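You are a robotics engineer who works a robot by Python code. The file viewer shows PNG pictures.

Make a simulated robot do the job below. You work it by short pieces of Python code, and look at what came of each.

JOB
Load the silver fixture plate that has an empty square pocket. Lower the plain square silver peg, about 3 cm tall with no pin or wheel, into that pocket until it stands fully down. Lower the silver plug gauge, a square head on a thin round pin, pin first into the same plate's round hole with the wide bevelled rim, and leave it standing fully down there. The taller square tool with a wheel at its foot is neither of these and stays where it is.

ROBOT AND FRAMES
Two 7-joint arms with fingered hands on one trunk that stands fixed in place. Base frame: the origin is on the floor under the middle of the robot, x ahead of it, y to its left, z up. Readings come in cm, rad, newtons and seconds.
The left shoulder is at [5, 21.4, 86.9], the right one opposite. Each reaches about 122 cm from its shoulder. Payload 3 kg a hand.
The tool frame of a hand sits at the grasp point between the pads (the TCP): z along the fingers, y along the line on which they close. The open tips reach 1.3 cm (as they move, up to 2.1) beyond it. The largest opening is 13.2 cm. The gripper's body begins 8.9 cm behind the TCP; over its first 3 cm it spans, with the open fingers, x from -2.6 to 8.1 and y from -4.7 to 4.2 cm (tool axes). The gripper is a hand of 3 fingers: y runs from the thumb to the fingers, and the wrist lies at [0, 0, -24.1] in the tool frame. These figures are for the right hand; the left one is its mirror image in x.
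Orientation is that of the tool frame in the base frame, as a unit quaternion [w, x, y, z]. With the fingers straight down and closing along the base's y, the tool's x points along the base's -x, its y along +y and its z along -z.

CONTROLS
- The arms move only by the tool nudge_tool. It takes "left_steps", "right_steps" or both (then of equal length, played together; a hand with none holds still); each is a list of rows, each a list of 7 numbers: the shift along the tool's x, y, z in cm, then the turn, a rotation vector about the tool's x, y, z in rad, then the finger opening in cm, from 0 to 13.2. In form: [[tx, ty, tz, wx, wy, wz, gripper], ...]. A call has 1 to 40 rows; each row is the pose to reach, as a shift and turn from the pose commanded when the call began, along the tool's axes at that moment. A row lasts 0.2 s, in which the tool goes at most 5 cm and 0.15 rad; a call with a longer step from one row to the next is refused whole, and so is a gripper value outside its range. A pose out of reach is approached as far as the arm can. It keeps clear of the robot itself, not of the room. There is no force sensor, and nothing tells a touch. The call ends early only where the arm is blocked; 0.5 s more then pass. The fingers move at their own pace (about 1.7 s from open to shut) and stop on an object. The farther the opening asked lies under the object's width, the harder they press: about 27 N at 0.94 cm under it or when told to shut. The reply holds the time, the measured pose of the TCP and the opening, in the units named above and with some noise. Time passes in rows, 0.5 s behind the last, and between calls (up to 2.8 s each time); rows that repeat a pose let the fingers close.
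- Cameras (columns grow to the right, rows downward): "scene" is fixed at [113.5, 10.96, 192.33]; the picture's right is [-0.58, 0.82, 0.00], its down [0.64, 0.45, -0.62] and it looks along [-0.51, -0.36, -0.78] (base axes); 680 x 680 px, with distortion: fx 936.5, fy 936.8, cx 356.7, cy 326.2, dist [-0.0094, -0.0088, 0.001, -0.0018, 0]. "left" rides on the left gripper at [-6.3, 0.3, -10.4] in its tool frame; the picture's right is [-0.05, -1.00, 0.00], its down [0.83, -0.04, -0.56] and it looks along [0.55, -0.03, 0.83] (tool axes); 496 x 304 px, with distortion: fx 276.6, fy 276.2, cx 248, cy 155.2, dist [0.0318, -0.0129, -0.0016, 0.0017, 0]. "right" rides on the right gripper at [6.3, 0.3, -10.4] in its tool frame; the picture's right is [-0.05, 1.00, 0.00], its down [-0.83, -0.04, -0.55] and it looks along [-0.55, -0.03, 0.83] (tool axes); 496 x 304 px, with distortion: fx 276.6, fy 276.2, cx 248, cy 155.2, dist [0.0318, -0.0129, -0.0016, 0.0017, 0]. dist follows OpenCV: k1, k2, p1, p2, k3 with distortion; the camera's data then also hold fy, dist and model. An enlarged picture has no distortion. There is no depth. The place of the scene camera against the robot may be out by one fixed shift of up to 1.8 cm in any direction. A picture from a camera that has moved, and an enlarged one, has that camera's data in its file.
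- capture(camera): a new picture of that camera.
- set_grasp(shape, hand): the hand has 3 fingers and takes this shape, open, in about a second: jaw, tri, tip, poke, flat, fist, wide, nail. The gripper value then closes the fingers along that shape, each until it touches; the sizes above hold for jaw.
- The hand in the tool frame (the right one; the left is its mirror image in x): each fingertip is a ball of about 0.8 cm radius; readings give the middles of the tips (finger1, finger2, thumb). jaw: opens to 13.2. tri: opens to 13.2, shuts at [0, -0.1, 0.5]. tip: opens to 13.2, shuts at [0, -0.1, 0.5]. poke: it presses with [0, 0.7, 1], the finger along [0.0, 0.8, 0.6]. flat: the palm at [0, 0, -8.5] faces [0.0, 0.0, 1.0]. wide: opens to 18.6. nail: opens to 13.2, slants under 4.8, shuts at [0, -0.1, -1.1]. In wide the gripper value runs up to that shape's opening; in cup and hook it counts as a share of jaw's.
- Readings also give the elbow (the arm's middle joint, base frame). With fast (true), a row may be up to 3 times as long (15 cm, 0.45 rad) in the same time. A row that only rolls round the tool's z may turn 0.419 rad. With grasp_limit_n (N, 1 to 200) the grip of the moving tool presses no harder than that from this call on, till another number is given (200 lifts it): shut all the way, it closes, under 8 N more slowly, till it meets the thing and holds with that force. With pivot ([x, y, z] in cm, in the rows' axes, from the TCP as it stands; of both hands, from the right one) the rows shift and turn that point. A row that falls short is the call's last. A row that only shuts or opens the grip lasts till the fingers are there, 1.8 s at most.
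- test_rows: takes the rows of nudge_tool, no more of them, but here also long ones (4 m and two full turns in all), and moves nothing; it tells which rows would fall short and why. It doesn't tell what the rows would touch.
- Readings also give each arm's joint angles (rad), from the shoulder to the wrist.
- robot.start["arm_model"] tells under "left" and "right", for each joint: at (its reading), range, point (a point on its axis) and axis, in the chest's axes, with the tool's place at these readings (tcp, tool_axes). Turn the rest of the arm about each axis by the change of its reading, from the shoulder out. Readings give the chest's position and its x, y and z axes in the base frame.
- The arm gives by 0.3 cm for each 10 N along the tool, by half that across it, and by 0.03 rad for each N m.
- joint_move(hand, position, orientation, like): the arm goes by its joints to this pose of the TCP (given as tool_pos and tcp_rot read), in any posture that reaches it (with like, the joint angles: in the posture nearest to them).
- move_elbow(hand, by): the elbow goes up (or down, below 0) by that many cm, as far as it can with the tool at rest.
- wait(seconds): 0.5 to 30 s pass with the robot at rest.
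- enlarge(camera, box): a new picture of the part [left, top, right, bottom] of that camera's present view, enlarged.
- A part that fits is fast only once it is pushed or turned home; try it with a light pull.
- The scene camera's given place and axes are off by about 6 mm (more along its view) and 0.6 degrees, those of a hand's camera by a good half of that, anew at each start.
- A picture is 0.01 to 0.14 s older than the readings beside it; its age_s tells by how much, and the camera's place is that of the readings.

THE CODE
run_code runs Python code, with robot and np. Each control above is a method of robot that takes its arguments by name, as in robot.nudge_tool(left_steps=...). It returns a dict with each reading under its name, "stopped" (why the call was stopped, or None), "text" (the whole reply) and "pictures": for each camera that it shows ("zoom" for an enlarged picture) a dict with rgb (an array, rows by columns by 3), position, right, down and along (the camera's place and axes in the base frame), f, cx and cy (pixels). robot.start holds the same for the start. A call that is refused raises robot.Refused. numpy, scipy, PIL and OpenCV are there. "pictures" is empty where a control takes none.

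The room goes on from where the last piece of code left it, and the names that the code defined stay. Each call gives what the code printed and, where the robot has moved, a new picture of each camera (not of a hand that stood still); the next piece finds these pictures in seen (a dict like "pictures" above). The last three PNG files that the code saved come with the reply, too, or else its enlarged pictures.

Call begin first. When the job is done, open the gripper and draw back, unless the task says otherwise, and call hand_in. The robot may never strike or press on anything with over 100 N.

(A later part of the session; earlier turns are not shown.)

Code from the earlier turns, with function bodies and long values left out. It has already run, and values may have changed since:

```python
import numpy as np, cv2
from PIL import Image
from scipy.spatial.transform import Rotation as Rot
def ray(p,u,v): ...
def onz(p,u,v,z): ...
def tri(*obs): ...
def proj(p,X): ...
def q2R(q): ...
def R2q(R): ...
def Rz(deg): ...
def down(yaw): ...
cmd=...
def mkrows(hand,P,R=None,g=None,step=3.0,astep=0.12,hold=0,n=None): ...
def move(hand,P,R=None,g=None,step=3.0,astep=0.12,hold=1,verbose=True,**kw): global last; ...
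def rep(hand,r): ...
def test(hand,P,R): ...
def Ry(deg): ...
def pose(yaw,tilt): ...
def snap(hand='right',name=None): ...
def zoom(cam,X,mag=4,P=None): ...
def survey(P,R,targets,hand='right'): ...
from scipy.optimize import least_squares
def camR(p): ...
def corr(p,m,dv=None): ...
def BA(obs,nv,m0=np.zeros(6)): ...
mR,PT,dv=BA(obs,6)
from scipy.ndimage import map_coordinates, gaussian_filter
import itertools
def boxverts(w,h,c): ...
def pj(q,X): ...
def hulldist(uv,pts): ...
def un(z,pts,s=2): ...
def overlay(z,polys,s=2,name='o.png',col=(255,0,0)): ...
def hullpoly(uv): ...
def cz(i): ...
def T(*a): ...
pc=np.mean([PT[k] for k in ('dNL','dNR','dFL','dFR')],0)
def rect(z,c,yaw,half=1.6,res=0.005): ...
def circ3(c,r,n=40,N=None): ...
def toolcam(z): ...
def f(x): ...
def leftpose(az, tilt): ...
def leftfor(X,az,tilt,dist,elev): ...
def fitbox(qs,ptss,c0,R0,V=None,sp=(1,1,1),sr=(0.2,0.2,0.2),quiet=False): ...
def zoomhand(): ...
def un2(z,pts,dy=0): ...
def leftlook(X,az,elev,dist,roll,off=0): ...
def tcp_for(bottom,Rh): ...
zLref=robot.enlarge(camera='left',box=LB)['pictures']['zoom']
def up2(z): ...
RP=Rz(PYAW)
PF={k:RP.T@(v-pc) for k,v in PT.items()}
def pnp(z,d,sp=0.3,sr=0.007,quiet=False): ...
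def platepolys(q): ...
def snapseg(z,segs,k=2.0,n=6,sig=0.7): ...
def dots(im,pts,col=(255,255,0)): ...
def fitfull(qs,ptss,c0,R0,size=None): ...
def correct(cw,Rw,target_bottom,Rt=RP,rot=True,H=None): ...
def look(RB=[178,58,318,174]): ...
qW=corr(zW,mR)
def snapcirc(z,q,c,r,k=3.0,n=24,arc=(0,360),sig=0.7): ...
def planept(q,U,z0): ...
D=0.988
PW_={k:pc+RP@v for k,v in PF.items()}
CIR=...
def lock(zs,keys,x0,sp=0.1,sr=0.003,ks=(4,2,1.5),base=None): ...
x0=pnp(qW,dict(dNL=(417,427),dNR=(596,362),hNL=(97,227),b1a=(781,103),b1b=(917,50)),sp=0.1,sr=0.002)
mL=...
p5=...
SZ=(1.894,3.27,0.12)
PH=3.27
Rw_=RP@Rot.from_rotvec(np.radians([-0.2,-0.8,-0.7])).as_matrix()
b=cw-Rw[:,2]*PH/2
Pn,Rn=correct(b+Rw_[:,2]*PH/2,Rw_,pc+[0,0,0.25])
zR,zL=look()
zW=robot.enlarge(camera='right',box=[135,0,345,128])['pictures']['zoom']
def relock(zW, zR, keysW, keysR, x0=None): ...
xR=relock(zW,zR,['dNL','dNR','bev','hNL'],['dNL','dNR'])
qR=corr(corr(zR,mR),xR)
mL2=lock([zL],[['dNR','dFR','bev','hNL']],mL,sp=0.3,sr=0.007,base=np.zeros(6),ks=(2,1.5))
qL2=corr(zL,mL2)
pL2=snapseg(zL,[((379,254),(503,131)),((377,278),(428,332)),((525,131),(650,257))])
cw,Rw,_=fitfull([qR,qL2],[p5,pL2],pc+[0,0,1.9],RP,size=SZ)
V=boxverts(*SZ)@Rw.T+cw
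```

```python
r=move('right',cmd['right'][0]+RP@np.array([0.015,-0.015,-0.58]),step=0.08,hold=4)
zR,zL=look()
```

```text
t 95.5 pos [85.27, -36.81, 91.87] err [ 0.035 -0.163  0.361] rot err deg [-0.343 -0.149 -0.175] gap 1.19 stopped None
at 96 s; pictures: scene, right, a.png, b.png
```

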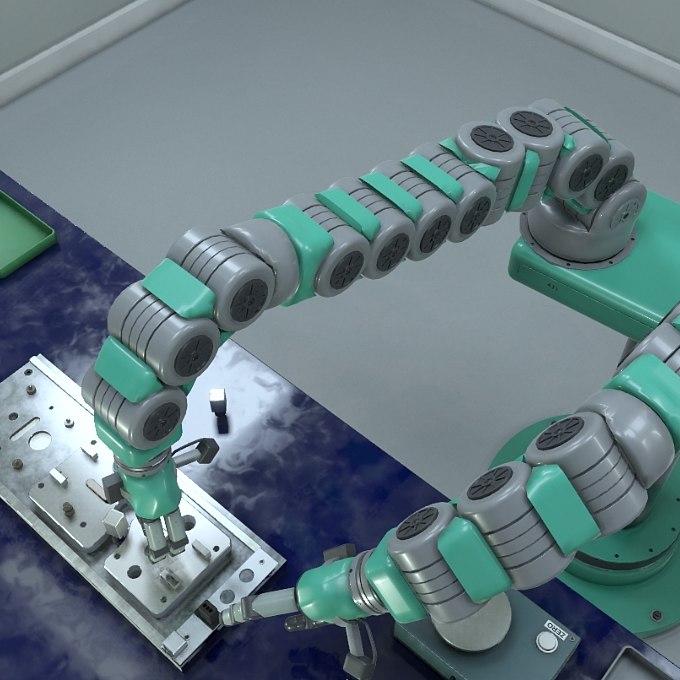

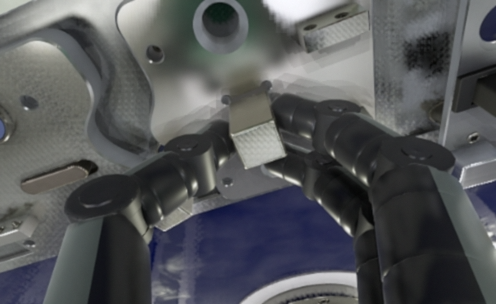

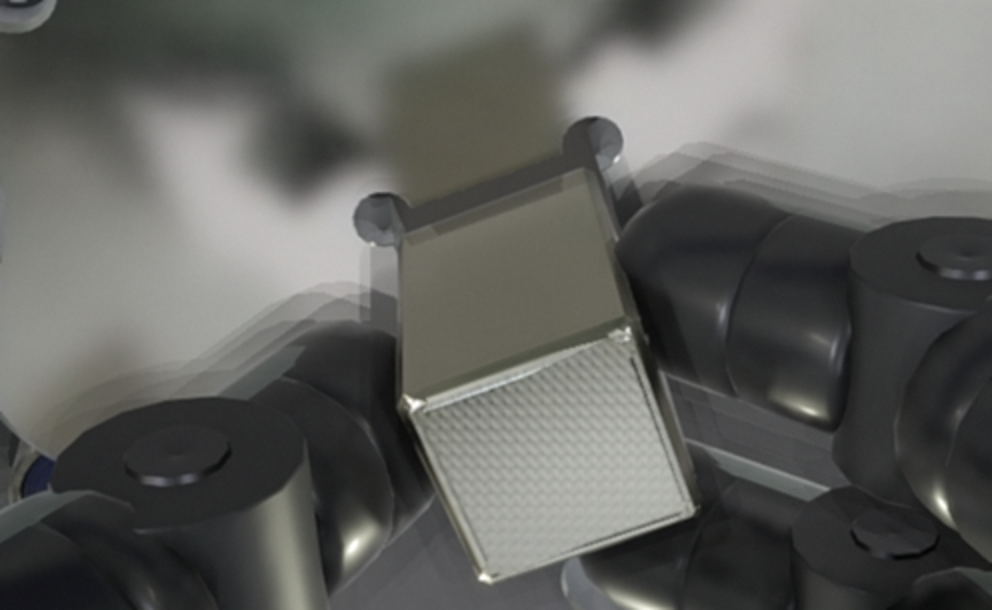

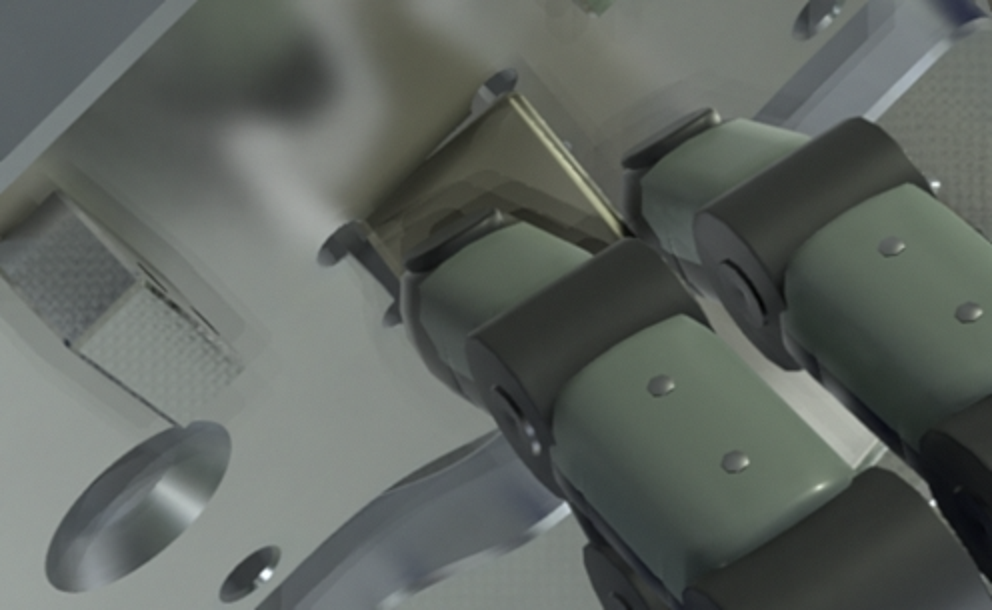

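```python
zW=robot.enlarge(camera='right',box=[135,0,345,128])['pictures']['zoom']
qR_old=qR;cw_old,Rw_old=cw,Rw
xR=relock(zW,zR,['dNL','dNR','bev','hNL'],['dNL','dNR'])
qR=corr(corr(zR,mR),xR)
mL2=lock([zL],[['dNR','dFR','bev','hNL']],mL,sp=0.3,sr=0.007,base=np.zeros(6),ks=(2,1.5))
qL2=corr(zL,mL2)
print('camera moved (plate frame)',RP.T@(qR['position']-qR_old['position']),np.degrees(Rot.from_matrix(RP.T@camR(qR)@camR(qR_old).T@RP).as_rotvec()))
# where the old peg would be if it had stayed rigid in the hand
dR=camR(qR)@camR(qR_old).T;cr=qR['position']+dR@(cw_old-qR_old['position']);print('rigid bottom',RP.T@(cr-dR@Rw_old[:,2]*PH/2-pc))
p5=np.vstack([snapseg(zR,[((399,250),(397,330)),((500,579),(685,519)),((618,245),(598,185)),((412,230),(575,170)),((397,342),(396,395))]),un2(zR,[(404,428),(440,508),(470,572),(698,498),(681,448)])])
pL2=snapseg(zL,[((385,212),(505,97)),((372,243),(398,274)),((526,98),(622,218))])
cw,Rw,_=fitfull([qR,qL2],[p5,pL2],pc+[0,0,1.6],RP,size=SZ)
V=boxverts(*SZ)@Rw.T+cw
Image.fromarray(np.hstack([dots(overlay(zR,[hullpoly(pj(qR,V))]+platepolys(qR),name=None),p5)[:,280:760],dots(overlay(zL,[hullpoly(pj(qL2,V))]+platepolys(qL2),name=None),pL2)[:,260:760]])).save('a.png')
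for sx,sy in itertools.product((-1,1),repeat=2):print(sx,sy,RP.T@(cw+Rw@np.array([sx*0.947,sy*0.947,-PH/2])-pc))
```

```text
lock [-0.031 -0.136 -0.001] [-0.06   0.024  0.049] n 132 med px 0.22901714467841994
lock [ 0.037  0.315 -0.045] [-0.429 -0.024  0.494] n 92 med px 0.13900636093593813
camera moved (plate frame) [ 0.055 -0.047 -0.476] [0.184 0.178 0.012]
rigid bottom [-0.004  0.01  -0.245]
size (1.894, 3.27, 0.12) rot in plate [ 0.89  -7.861  1.635] bottom [ 0.222  0.004 -0.093] 
 sd [0.004 0.003 0.006] [0.136 0.15  0.207] [0.1  0.1  0.02] rms px 1.514592644927704
-1 -1 [-0.688 -0.969 -0.236]
-1 1 [-0.743  0.924 -0.21 ]
1 -1 [ 1.188 -0.917  0.024]
1 1 [1.132 0.976 0.049]
at 96 s; pictures: a.png
```

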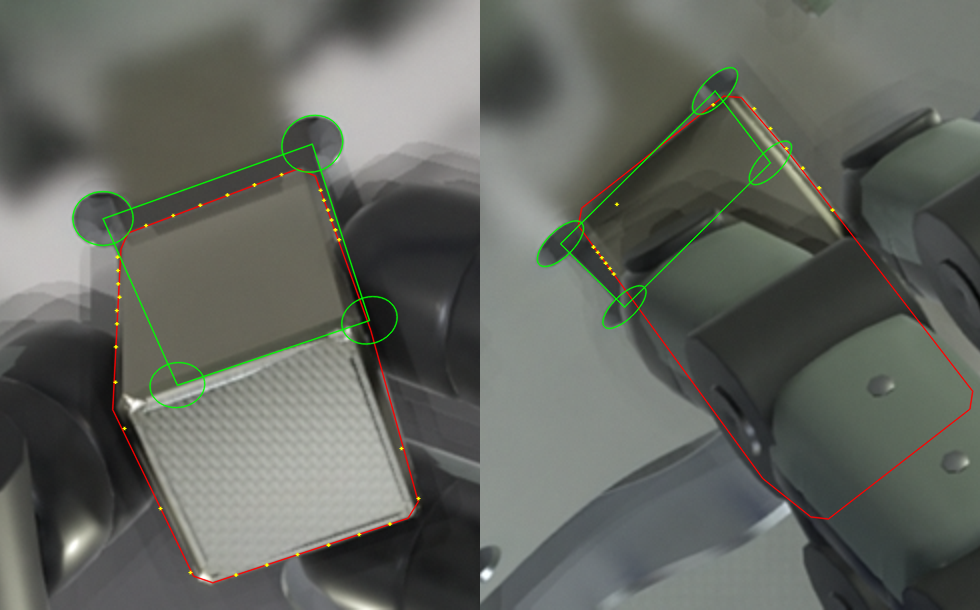

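```python
r=move('right',cmd['right'][0]+[0,0,0.35],step=0.1,hold=4)
print(r['right_joint angles'],cmd['right'][1][:,2])
zR,zL=look()
P,R,g=cmd['right']
for a in (2,3,4,5,6,7,8):
    dR=RP@Ry(a)@RP.T
    print(a,test('right',P+[0.1,0,0],dR@R).split('\n')[0][:120])
```

```text
t 97.2 pos [85.33, -36.73, 92.01] err [ 0.095 -0.083  0.151] rot err deg [-0.448 -0.124 -0.294] gap 1.16 stopped None
[0.358, 0.456, -0.089, -0.045, 0.103, 0.607, -1.342] [ 0.137  0.045 -0.99 ]
2 every row is in reach
3 every row is in reach
4 right hand would fall short: row 1 (row 1: the arm can't take that pose from this posture; short by 0.1 cm and 0.07 rad;
5 right hand would fall short: row 1 (row 1: the arm can't take that pose from this posture; short by 0.1 cm and 0.07 rad;
6 right hand would fall short: row 1 (row 1: the arm can't take that pose from this posture; short by 0.1 cm and 0.087 rad
7 right hand would fall short: row 1 (row 1: the arm can't take that pose from this posture; short by 0.1 cm and 0.105 rad
8 right hand would fall short: row 1 (row 1: joint 6 at its end (1 is at the shoulder); short by 0.2 cm and 0.122 rad; no
at 97 s; pictures: scene, right, a.png, b.png
```

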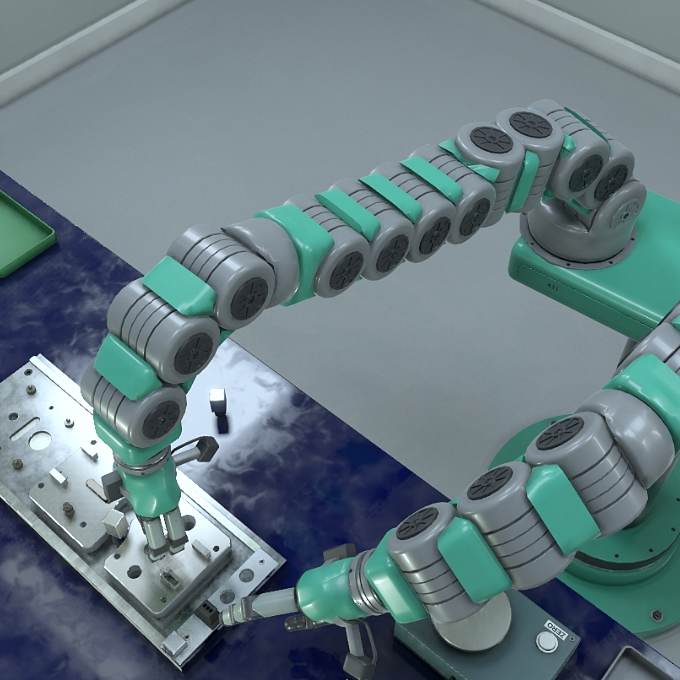

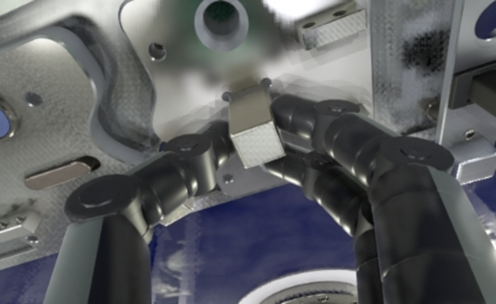

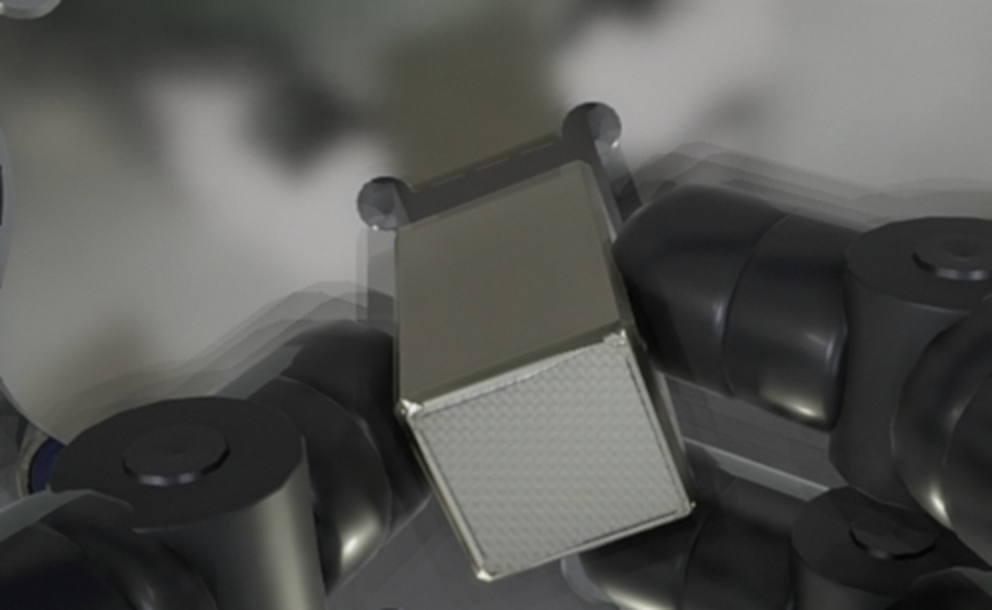

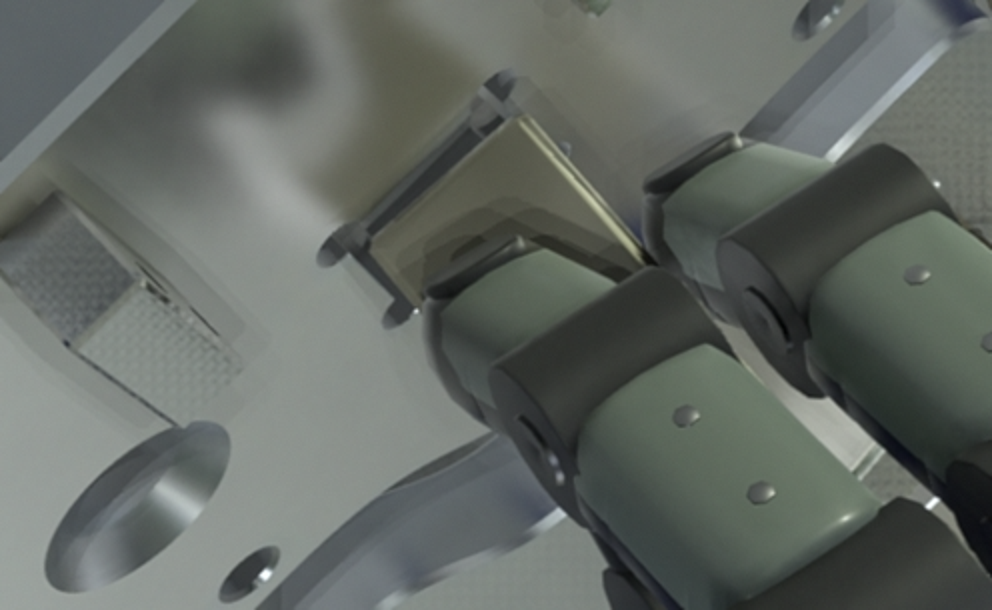

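```python
zW=robot.enlarge(camera='right',box=[135,0,345,128])['pictures']['zoom']
def cams():
    global xR,qR,qL2,mL2
    xR=relock(zW,zR,['dNL','dNR','bev','hNL'],['dNL','dNR'])
    qR=corr(corr(zR,mR),xR)
    mL2=lock([zL],[['dNR','dFR','bev','hNL']],mL,sp=0.3,sr=0.007,base=np.zeros(6),ks=(2,1.5))
    qL2=corr(zL,mL2)
cams()
p5=np.vstack([snapseg(zR,[((396,245),(395,330)),((498,577),(682,516)),((612,235),(593,178)),((408,224),(572,161)),((395,342),(395,395))]),un2(zR,[(403,428),(438,506),(470,570),(694,495),(677,445)])])
pL2=snapseg(zL,[((378,231),(512,118)),((374,252),(420,306)),((532,120),(640,244))])
cw,Rw,sz=fitfull([qR,qL2],[p5,pL2],pc+[0,0,1.8],RP)
V=boxverts(*sz)@Rw.T+cw
Image.fromarray(np.hstack([dots(overlay(zR,[hullpoly(pj(qR,V))]+platepolys(qR),name=None),p5)[:,280:760],dots(overlay(zL,[hullpoly(pj(qL2,V))]+platepolys(qL2),name=None),pL2)[:,260:760]])).save('a.png')
def ortho(q,z,org,ax1,ax2,h1=(-1.5,1.5),h2=(1.6,-0.4),res=0.004):
    a=np.arange(h1[0],h1[1],res*np.sign(h1[1]-h1[0]));b=np.arange(h2[0],h2[1],res*np.sign(h2[1]-h2[0]))
    A,B=np.meshgrid(a,b);X=org+A[...,None]*ax1+B[...,None]*ax2
    uv=pj(q,X.reshape(-1,3)).reshape(len(b),len(a),2).astype(np.float32)
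    im=cv2.remap(z['rgb'],uv[...,0],uv[...,1],cv2.INTER_CUBIC)
    im=np.clip((im.astype(float)-30)*2.0,0,255).astype(np.uint8)
    for t in (-D,D): im[::6,np.argmin(abs(a-t))]=(255,0,0)
    im[np.argmin(abs(b)),::6]=(255,0,0)
    return im
def sides(off=0.9):
    Image.fromarray(np.hstack([ortho(qL2,zL,pc+RP[:,1]*off,RP[:,0],RP[:,2]),ortho(qR,zR,pc-RP[:,0]*off,RP[:,1],RP[:,2])])).save('b.png')
sides()
```

```text
lock [-0.019 -0.044 -0.045] [-0.228 -0.002  0.12 ] n 133 med px 0.17790480431764533
lock [ 0.054  0.347 -0.117] [-0.37  -0.044  0.508] n 87 med px 0.12948018354561175
size [1.914 3.173 0.099] rot in plate [ 1.087 -4.713  1.415] bottom [ 0.155 -0.044  0.138] 
 sd [0.007 0.004 0.008] [0.176 0.329 0.295] [0.007 0.028 0.019] rms px 0.43304869626014053
at 97 s; pictures: a.png, b.png
```

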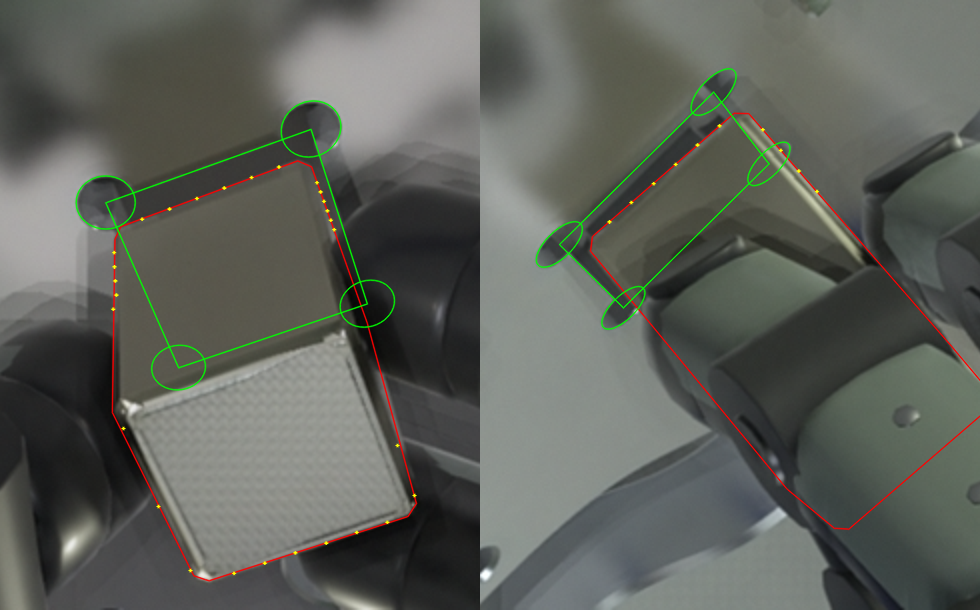

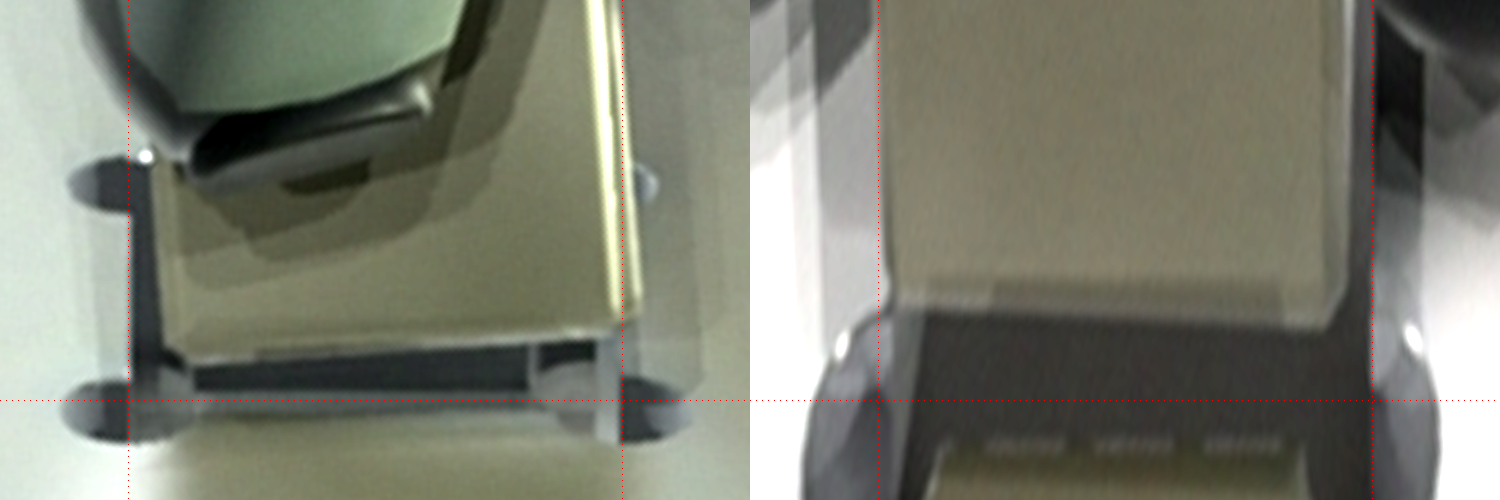

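```python
SZ=(1.915,3.2,0.09);PH=3.2
b=pc+RP@np.array([0.145,-0.047,0.138])
Rt=RP@Ry(-4.0)
Pn,Rn=correct(b+Rw[:,2]*PH/2,Rw,pc+RP@np.array([0.10,0,0.2]),Rt=Rt);print(RP.T@(Pn-cmd['right'][0]),test('right',Pn,Rn))
r=move('right',Pn,Rn,step=0.05,astep=0.005,hold=6)
zR,zL=look();zW=robot.enlarge(camera='right',box=[135,0,345,128])['pictures']['zoom']
qR_old=qR;cw_old,Rw_old=b+Rw[:,2]*PH/2,Rw
cams()
def rigid():
    dR=camR(qR)@camR(qR_old).T;cr=qR['position']+dR@(cw_old-qR_old['position']);Rr=dR@Rw_old
    print('rigid bottom',RP.T@(cr-Rr[:,2]*PH/2-pc),'rot',np.degrees(Rot.from_matrix(RP.T@Rr).as_rotvec()));return cr,Rr
cr,Rr=rigid()
def show(c,R):
    V=boxverts(*SZ)@R.T+c
    Image.fromarray(np.hstack([overlay(zR,[hullpoly(pj(qR,V))]+platepolys(qR),name=None)[:,280:760],overlay(zL,[hullpoly(pj(qL2,V))]+platepolys(qL2),name=None)[:,260:760]])).save('a.png')
show(cr,Rr);sides()
```

```text
[-0.024  0.089  0.068] every row is in reach
right fingertips at the last pose, as now bent (base frame): [[84.9, -34.8, 91.4], [86.9, -36.0, 91.8], [84.8, -38.0, 91.5]]
t 99.9 pos [85.18, -36.66, 92.02] err [-0.039 -0.104  0.093] rot err deg [ 0.15  -0.125  0.114] gap 1.21 stopped None
lock [-0.067 -0.154  0.009] [-0.338 -0.002  0.084] n 133 med px 0.1640639225284175
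lock [ 0.079  0.46  -0.216] [-0.233 -0.05   0.454] n 81 med px 0.1252251877557451
rigid bottom [0.115 0.071 0.19 ] rot [ 0.396 -4.001  0.426]
at 100 s; pictures: scene, a.png, b.png
```

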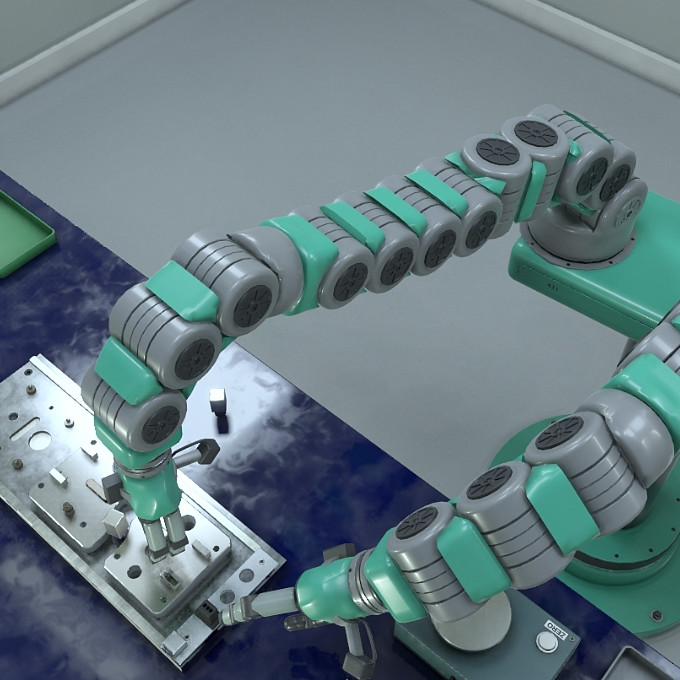

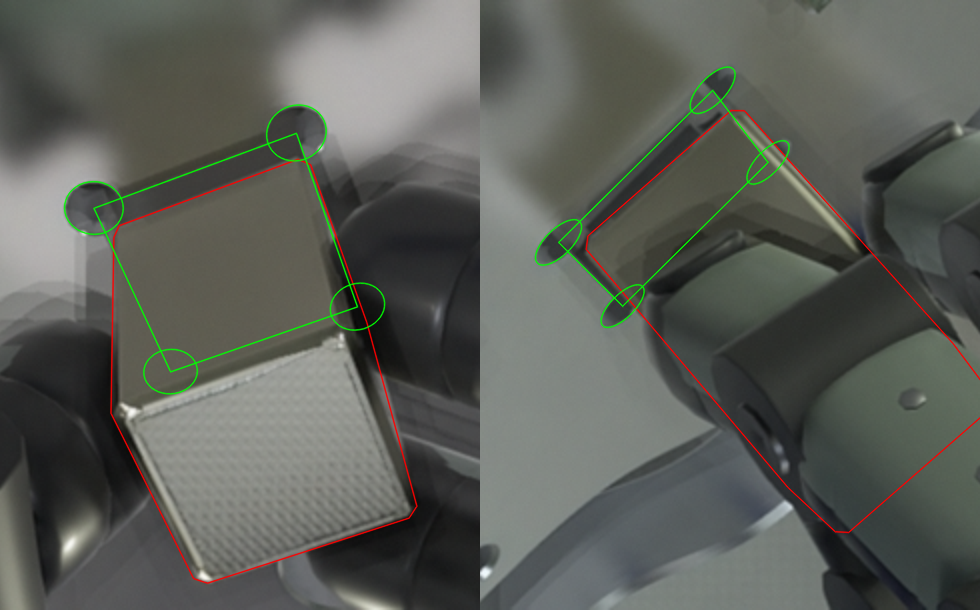

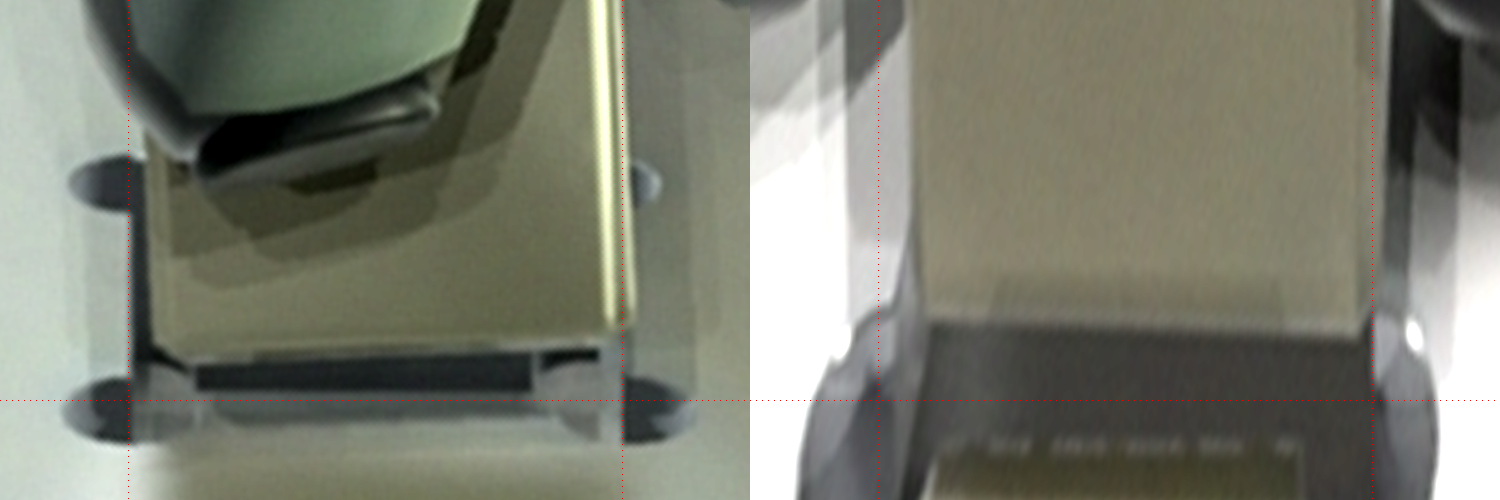

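```python
def autofit(c,R,ks=(4,2.5,2),size=None,useL=True,name='a.png'):
    size=size or SZ;w,h,ch=size;a=w/2;i=a-ch;zb=-h/2;zt=h/2
    for k in ks:
        def seg(q,A,B,t0,t1):
            A=np.array(A);B=np.array(B);U=pj(q,np.array([A+(B-A)*t0,A+(B-A)*t1])@R.T+c);return [tuple(u*2+.5) for u in U]
        sR=[seg(qR,(-i,-i,zb),(-i,i,zb),0.05,0.95),seg(qR,(-i,-a,zb+ch),(-i,-a,zt-ch),0.05,0.55),seg(qR,(-i,a,zb+ch),(-i,a,zt-ch),0.03,0.42),seg(qR,(i,-i,zt),(i,i,zt),0.08,0.92)]
        sL=[seg(qL2,(-i,i,zb),(i,i,zb),0.08,0.92),seg(qL2,(-a,i,zb+ch),(-a,i,zt-ch),0.01,0.2),seg(qL2,(a,i,zb+ch),(a,i,zt-ch),0.03,0.4)]
        p1=snapseg(zR,sR,k=k,n=8);p2=snapseg(zL,sL,k=k,n=8)
        c,R,_=fitfull([qR,qL2],[p1,p2],c,R,size=size)
    V=boxverts(*size)@R.T+c
    Image.fromarray(np.hstack([dots(overlay(zR,[hullpoly(pj(qR,V))]+platepolys(qR),name=None),p1)[:,280:760],dots(overlay(zL,[hullpoly(pj(qL2,V))]+platepolys(qL2),name=None),p2)[:,260:760]])).save(name)
    return c,R
cw,Rw=autofit(cr,Rr)
print(RP.T@(qR['position']-pc))
Image.fromarray(zR['rgb'][50:305,170:380]).resize((840,1020),Image.BICUBIC).save('b.png')
```

```text
size (1.915, 3.2, 0.09) rot in plate [ 0.325 -3.845  1.609] bottom [0.097 0.081 0.194] 
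 sd [0.004 0.006 0.005] [0.262 0.14  0.246] [0.1  0.1  0.02] rms px 0.7828260976013021
size (1.915, 3.2, 0.09) rot in plate [ 0.423 -4.03   2.017] bottom [0.104 0.086 0.195] 
 sd [0.005 0.006 0.005] [0.329 0.228 0.479] [0.1  0.1  0.02] rms px 0.8522091623773229
size (1.915, 3.2, 0.09) rot in plate [ 0.351 -4.067  2.003] bottom [0.106 0.084 0.195] 
 sd [0.005 0.005 0.005] [0.361 0.227 0.481] [0.1  0.1  0.02] rms px 0.8926561548729839
[-7.041  1.366 12.194]
at 100 s; pictures: a.png, b.png
```

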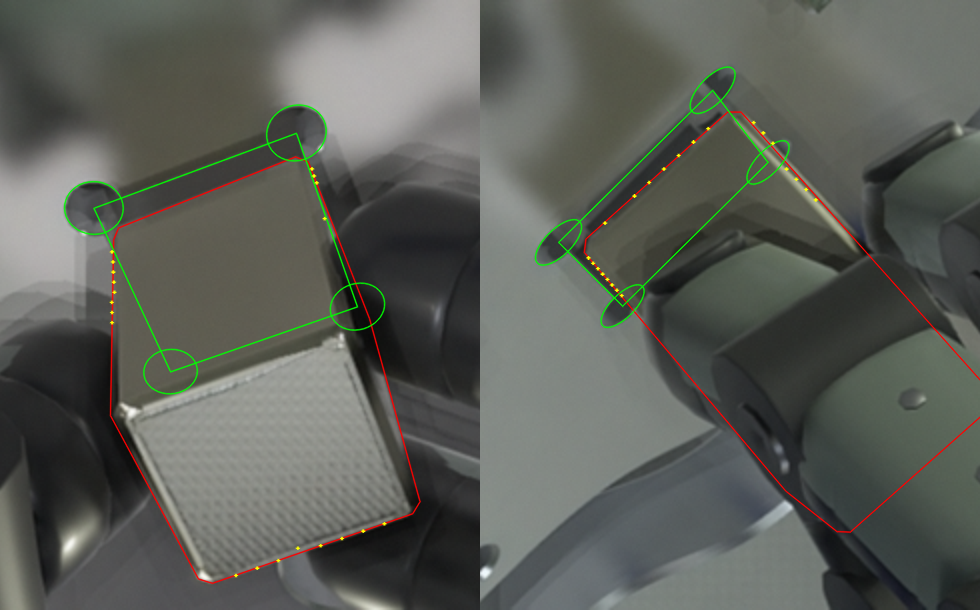

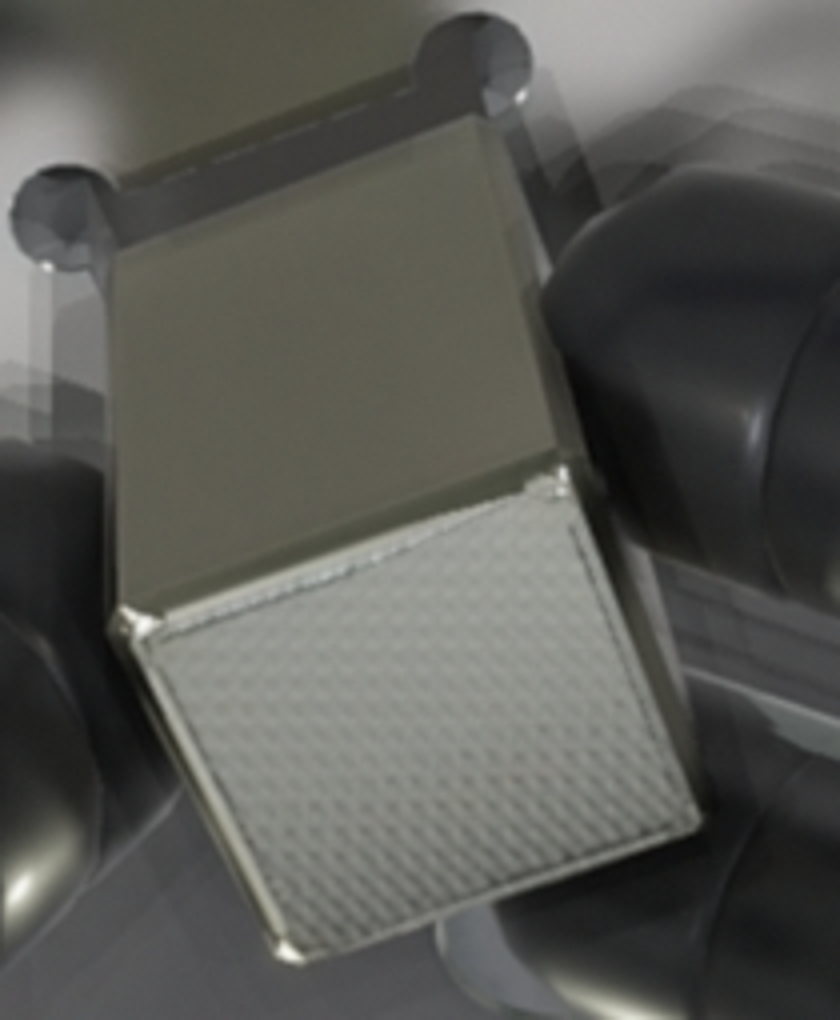

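```python
def autofit(c,R,ks=(4,2.5,2),size=None,name='a.png',bottom=True,lb=True):
    size=size or SZ;w,h,ch=size;a=w/2;i=a-ch;zb=-h/2;zt=h/2
    for n_,k in enumerate(ks):
        def seg(q,A,B,t0,t1):
            A=np.array(A);B=np.array(B);U=pj(q,np.array([A+(B-A)*t0,A+(B-A)*t1])@R.T+c);return [tuple(u*2+.5) for u in U]
        sR=[seg(qR,(-i,-a,zb+ch),(-i,-a,zt-ch),0.15,0.6),seg(qR,(-i,a,zb+ch),(-i,a,zt-ch),0.03,0.42),seg(qR,(i,-i,zt),(i,i,zt),0.08,0.92)]
        if bottom:sR.append(seg(qR,(-a,-i,zb+ch),(-a,i,zb+ch),0.05,0.95))
        sL=[seg(qL2,(-a,i,zb+ch),(-a,i,zt-ch),0.01,0.2),seg(qL2,(a,i,zb+ch),(a,i,zt-ch),0.03,0.4)]
        if lb:sL.append(seg(qL2,(-i,i,zb),(i,i,zb),0.08,0.92))
        p1=snapseg(zR,sR,k=k,n=8);p2=snapseg(zL,sL,k=k,n=8)
        c,R,_=fitfull([qR,qL2],[p1,p2],c,R,size=size)
    V=boxverts(*size)@R.T+c
    Image.fromarray(np.hstack([dots(overlay(zR,[hullpoly(pj(qR,V))]+platepolys(qR),name=None),p1)[:,280:760],dots(overlay(zL,[hullpoly(pj(qL2,V))]+platepolys(qL2),name=None),p2)[:,260:760]])).save(name)
    return c,R
cw,Rw=autofit(cw,Rw,ks=(2.5,2))
Pn,Rn=correct(cw,Rw,pc+RP@np.array([0.10,0.005,0.19]),Rt=RP@Ry(-4.0));print(RP.T@(Pn-cmd['right'][0]))
def step(Pn,Rn=None,st=0.03,hold=6,fit=True,**kw):
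    global zR,zL,zW,qR_old,cw_old,Rw_old,cw,Rw,cr,Rr
    r=move('right',Pn,Rn,step=st,astep=0.005,hold=hold)
    zR,zL=look();zW=robot.enlarge(camera='right',box=[135,0,345,128])['pictures']['zoom']
    qR_old=qR;cw_old,Rw_old=cw,Rw
    cams();cr,Rr=rigid()
    if fit: cw,Rw=autofit(cr,Rr,ks=(3,2),**kw)
    else: cw,Rw=cr,Rr;show(cr,Rr)
    sides();return r
r=step(Pn,Rn)
```

```text
size (1.915, 3.2, 0.09) rot in plate [ 0.441 -3.89   1.779] bottom [0.098 0.085 0.194] 
 sd [0.004 0.004 0.004] [0.244 0.14  0.267] [0.1  0.1  0.02] rms px 0.7971845766560195
size (1.915, 3.2, 0.09) rot in plate [ 0.394 -3.856  1.647] bottom [0.098 0.082 0.193] 
 sd [0.004 0.005 0.004] [0.255 0.138 0.251] [0.1  0.1  0.02] rms px 0.8316186069948911
[-0.016 -0.065 -0.   ]
t 102.4 pos [85.26, -36.64, 92.06] err [ 0.062 -0.02   0.133] rot err deg [ 0.151 -0.018 -0.253] gap 1.21 stopped None
lock [-0.057 -0.359  0.027] [-0.537 -0.007  0.042] n 130 med px 0.1702898200257381
lock [ 0.049  0.462 -0.18 ] [-0.229 -0.009  0.481] n 87 med px 0.11303349153481321
rigid bottom [ 0.087 -0.01   0.158] rot [-0.08  -4.168 -0.309]
size (1.915, 3.2, 0.09) rot in plate [-0.288 -4.064 -0.143] bottom [ 0.082 -0.011  0.161] 
 sd [0.004 0.006 0.005] [0.277 0.139 0.259] [0.1  0.1  0.02] rms px 0.6199720660314626
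size (1.915, 3.2, 0.09) rot in plate [-0.137 -4.078 -0.223] bottom [ 0.085 -0.011  0.159] 
 sd [0.004 0.005 0.004] [0.269 0.139 0.252] [0.1  0.1  0.02] rms px 0.6782867190708516
at 102 s; pictures: scene, a.png, b.png
```

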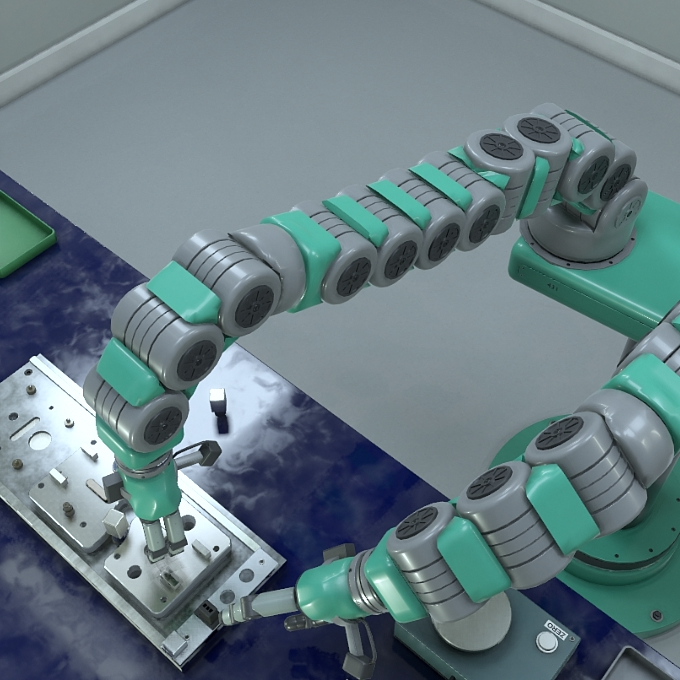

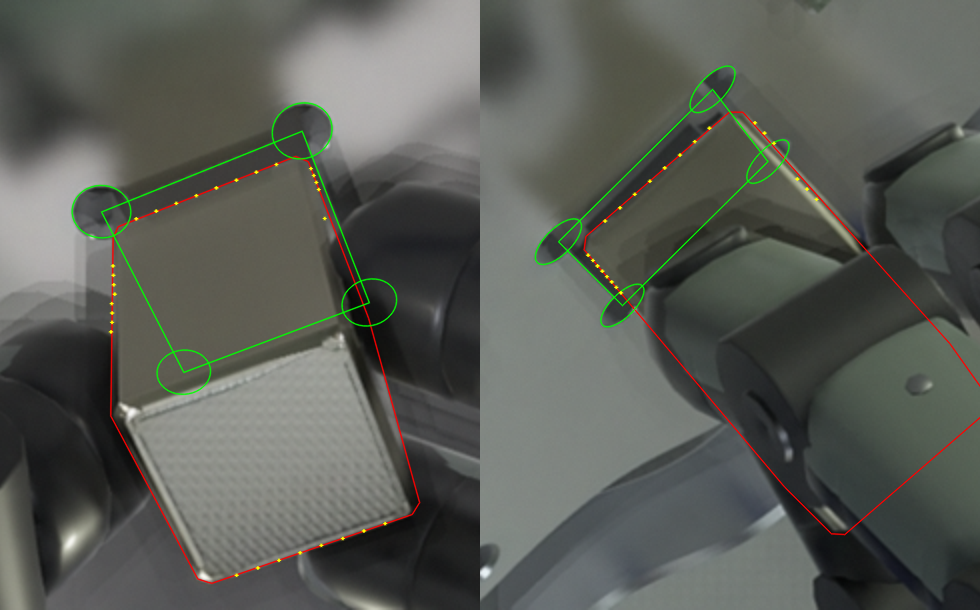

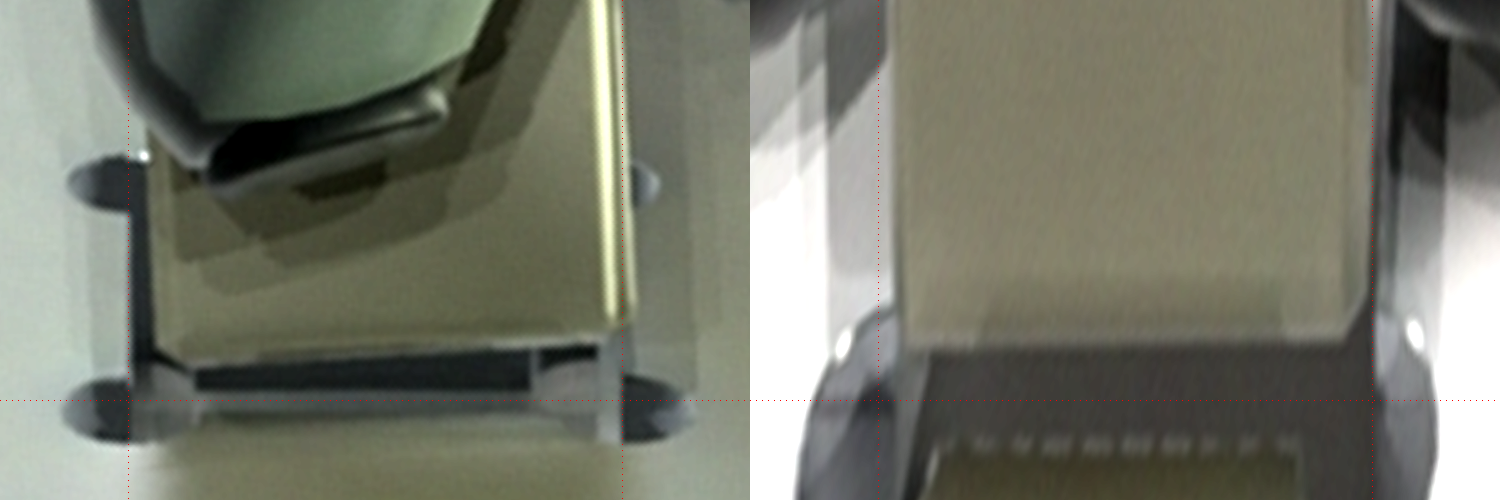

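```python
r=step(cmd['right'][0]+RP@np.array([0,0.008,-0.21]),lb=False)
```

```text
t 105.3 pos [85.38, -36.76, 91.79] err [ 0.181 -0.148  0.073] rot err deg [ 0.12  -0.132 -0.144] gap 1.21 stopped None
lock [-0.123 -0.028 -0.098] [-0.232 -0.002  0.083] n 133 med px 0.22377175118849313
lock [ 0.047  0.45  -0.153] [-0.261 -0.005  0.453] n 88 med px 0.12665571520209168
rigid bottom [ 0.086 -0.014 -0.052] rot [ 0.001 -3.848 -0.213]
size (1.915, 3.2, 0.09) rot in plate [-1.353 -6.632 -0.55 ] bottom [ 0.075 -0.016  0.103] 
 sd [0.006 0.005 0.009] [0.287 0.17  0.307] [0.1  0.1  0.02] rms px 0.7767066193076398
size (1.915, 3.2, 0.09) rot in plate [-1.005 -6.388  0.305] bottom [ 0.085 -0.009  0.078] 
 sd [0.015 0.008 0.023] [0.392 0.307 0.537] [0.1  0.1  0.02] rms px 0.5376649298621111
at 105 s; pictures: scene, a.png, b.png
```

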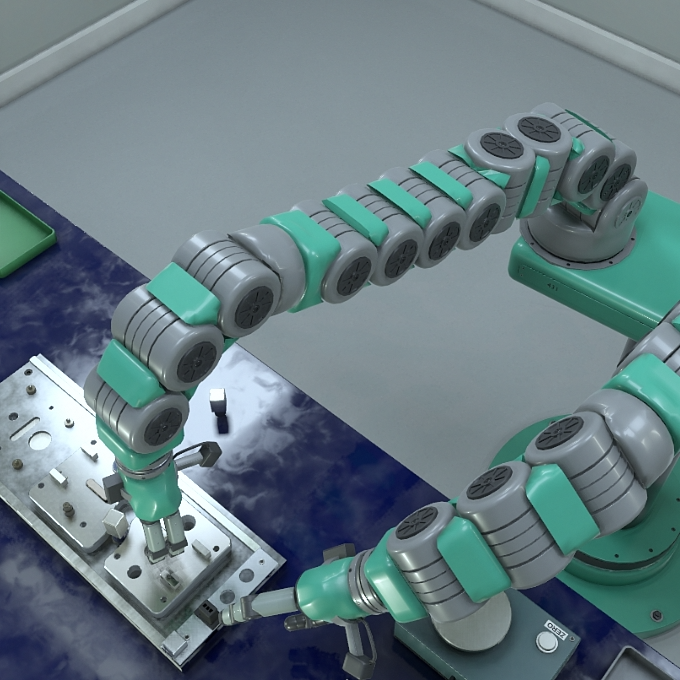

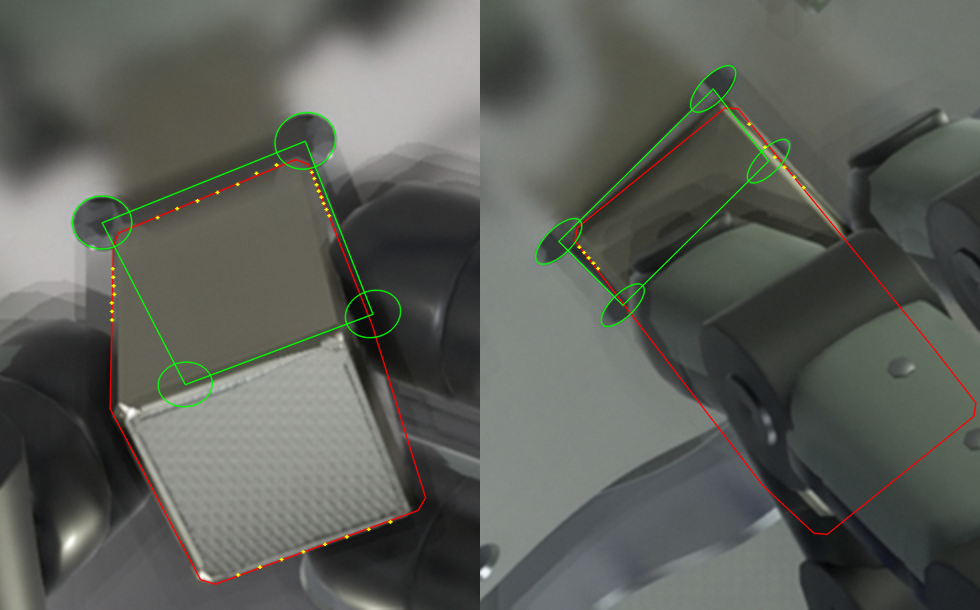

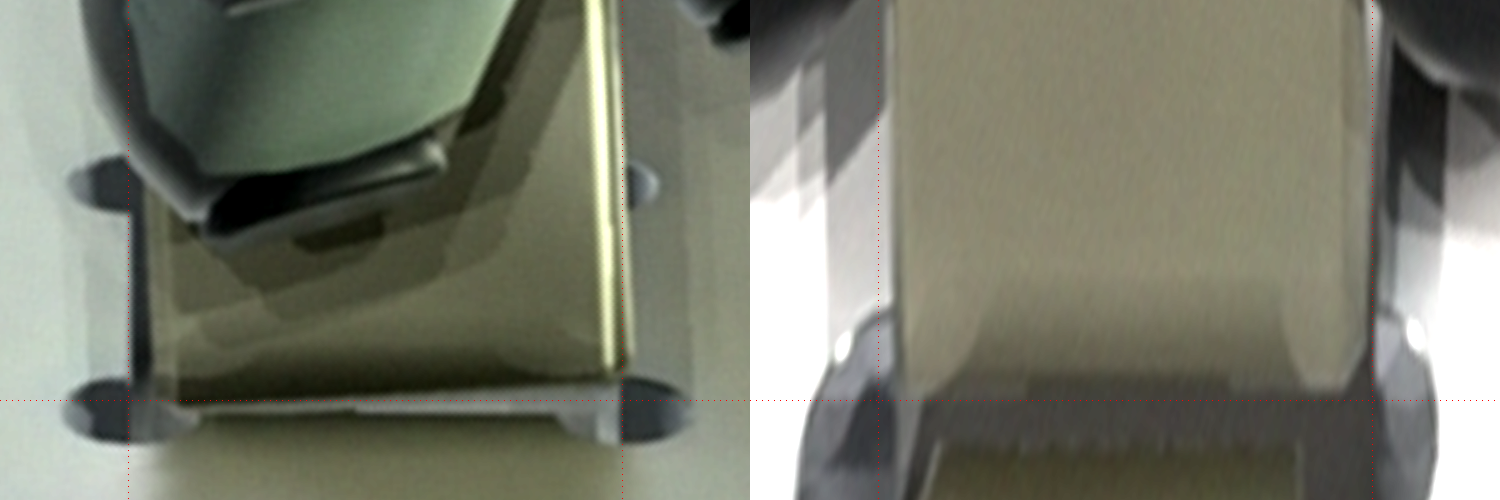

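```python
cw,Rw=cr,Rr
r=step(cmd['right'][0]+RP@np.array([-0.12,0.005,0]),fit=False)
```

```text
t 107.7 pos [85.19, -36.73, 91.72] err [ 0.11  -0.135  0.003] rot err deg [ 0.12  -0.132 -0.144] gap 1.21 stopped None
lock [-0.073 -0.304 -0.078] [-0.569 -0.034  0.047] n 132 med px 0.20383075998870337
lock [ 0.023  0.44  -0.123] [-0.269  0.012  0.435] n 84 med px 0.13048118128451974
rigid bottom [-0.001 -0.012 -0.076] rot [-0.142 -4.16  -0.211]
at 108 s; pictures: scene, a.png, b.png
```

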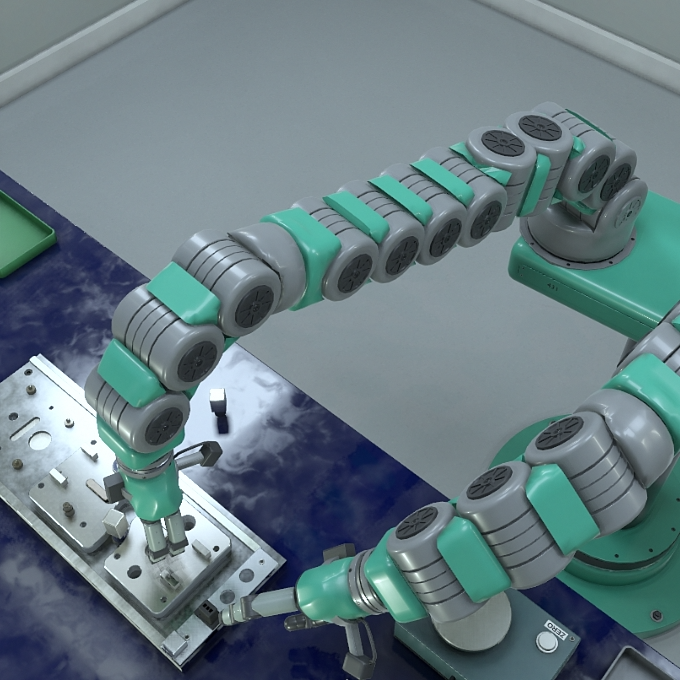

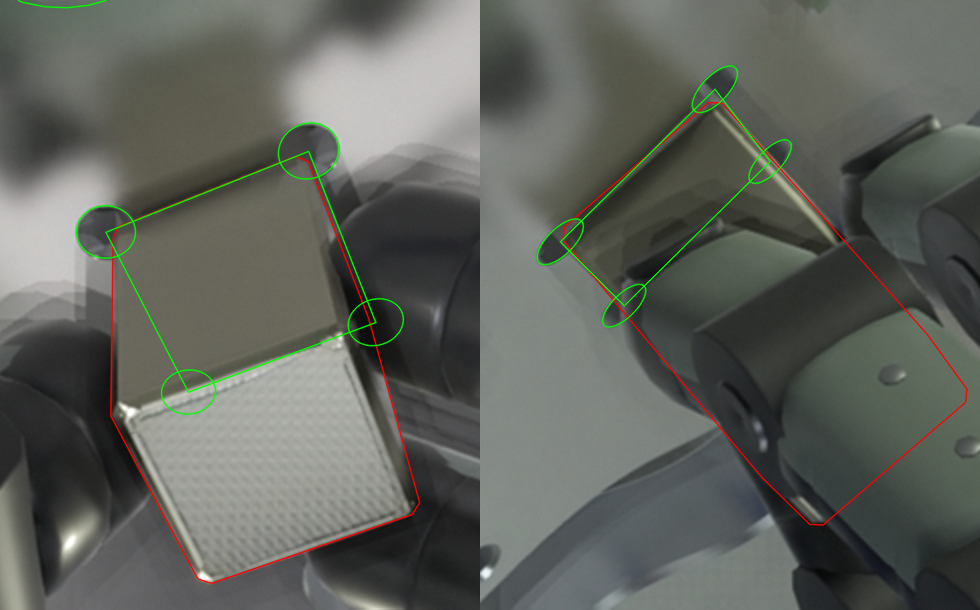

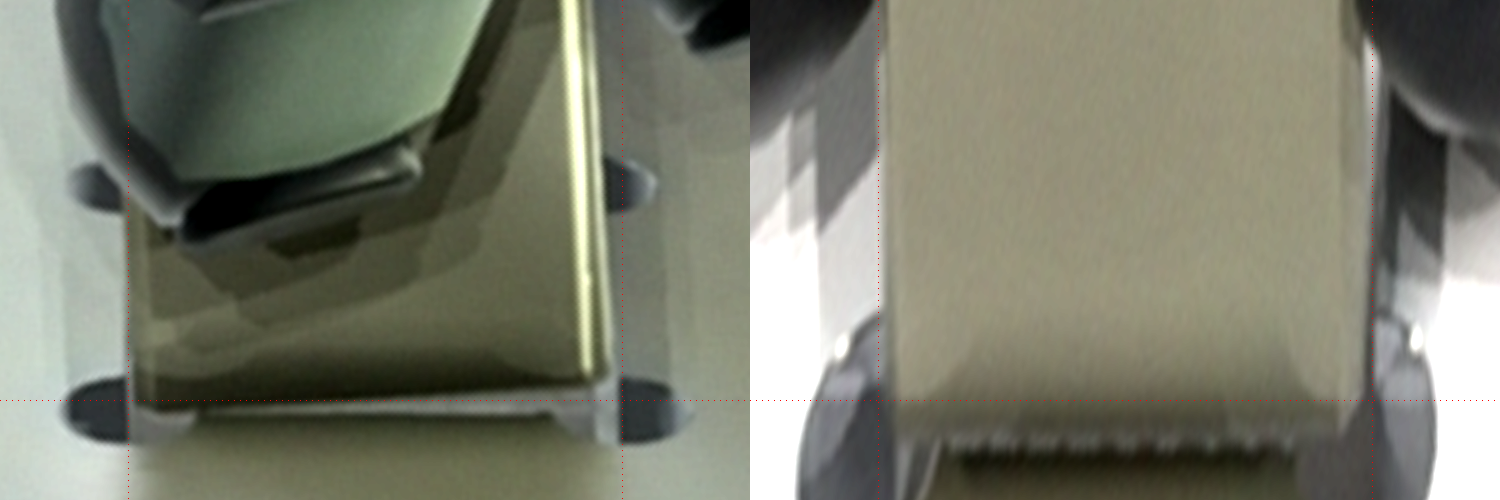

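```python
move('right',cmd['right'][0]+RP@np.array([-0.025,0.0,0]),hold=3)
r=step(cmd['right'][0]+RP@np.array([0.005,0.003,-0.30]),fit=False)
```

```text
t 108.6 pos [85.19, -36.74, 91.72] err [ 0.135 -0.147  0.003] rot err deg [ 0.168  0.091 -0.139] gap 1.35 stopped None
t 112.1 pos [85.17, -36.84, 91.59] err [ 0.11  -0.25   0.173] rot err deg [ 0.256 -0.045 -0.135] gap 1.3 stopped None
lock [-0.079 -0.1   -0.053] [-0.394  0.075  0.126] n 136 med px 0.22517147751592187
lock [ 0.037  0.441 -0.103] [-0.266  0.009  0.432] n 93 med px 0.15348420327988888
rigid bottom [-0.043 -0.028 -0.283] rot [-0.055 -3.96  -0.237]
at 112 s; pictures: scene, a.png, b.png
```

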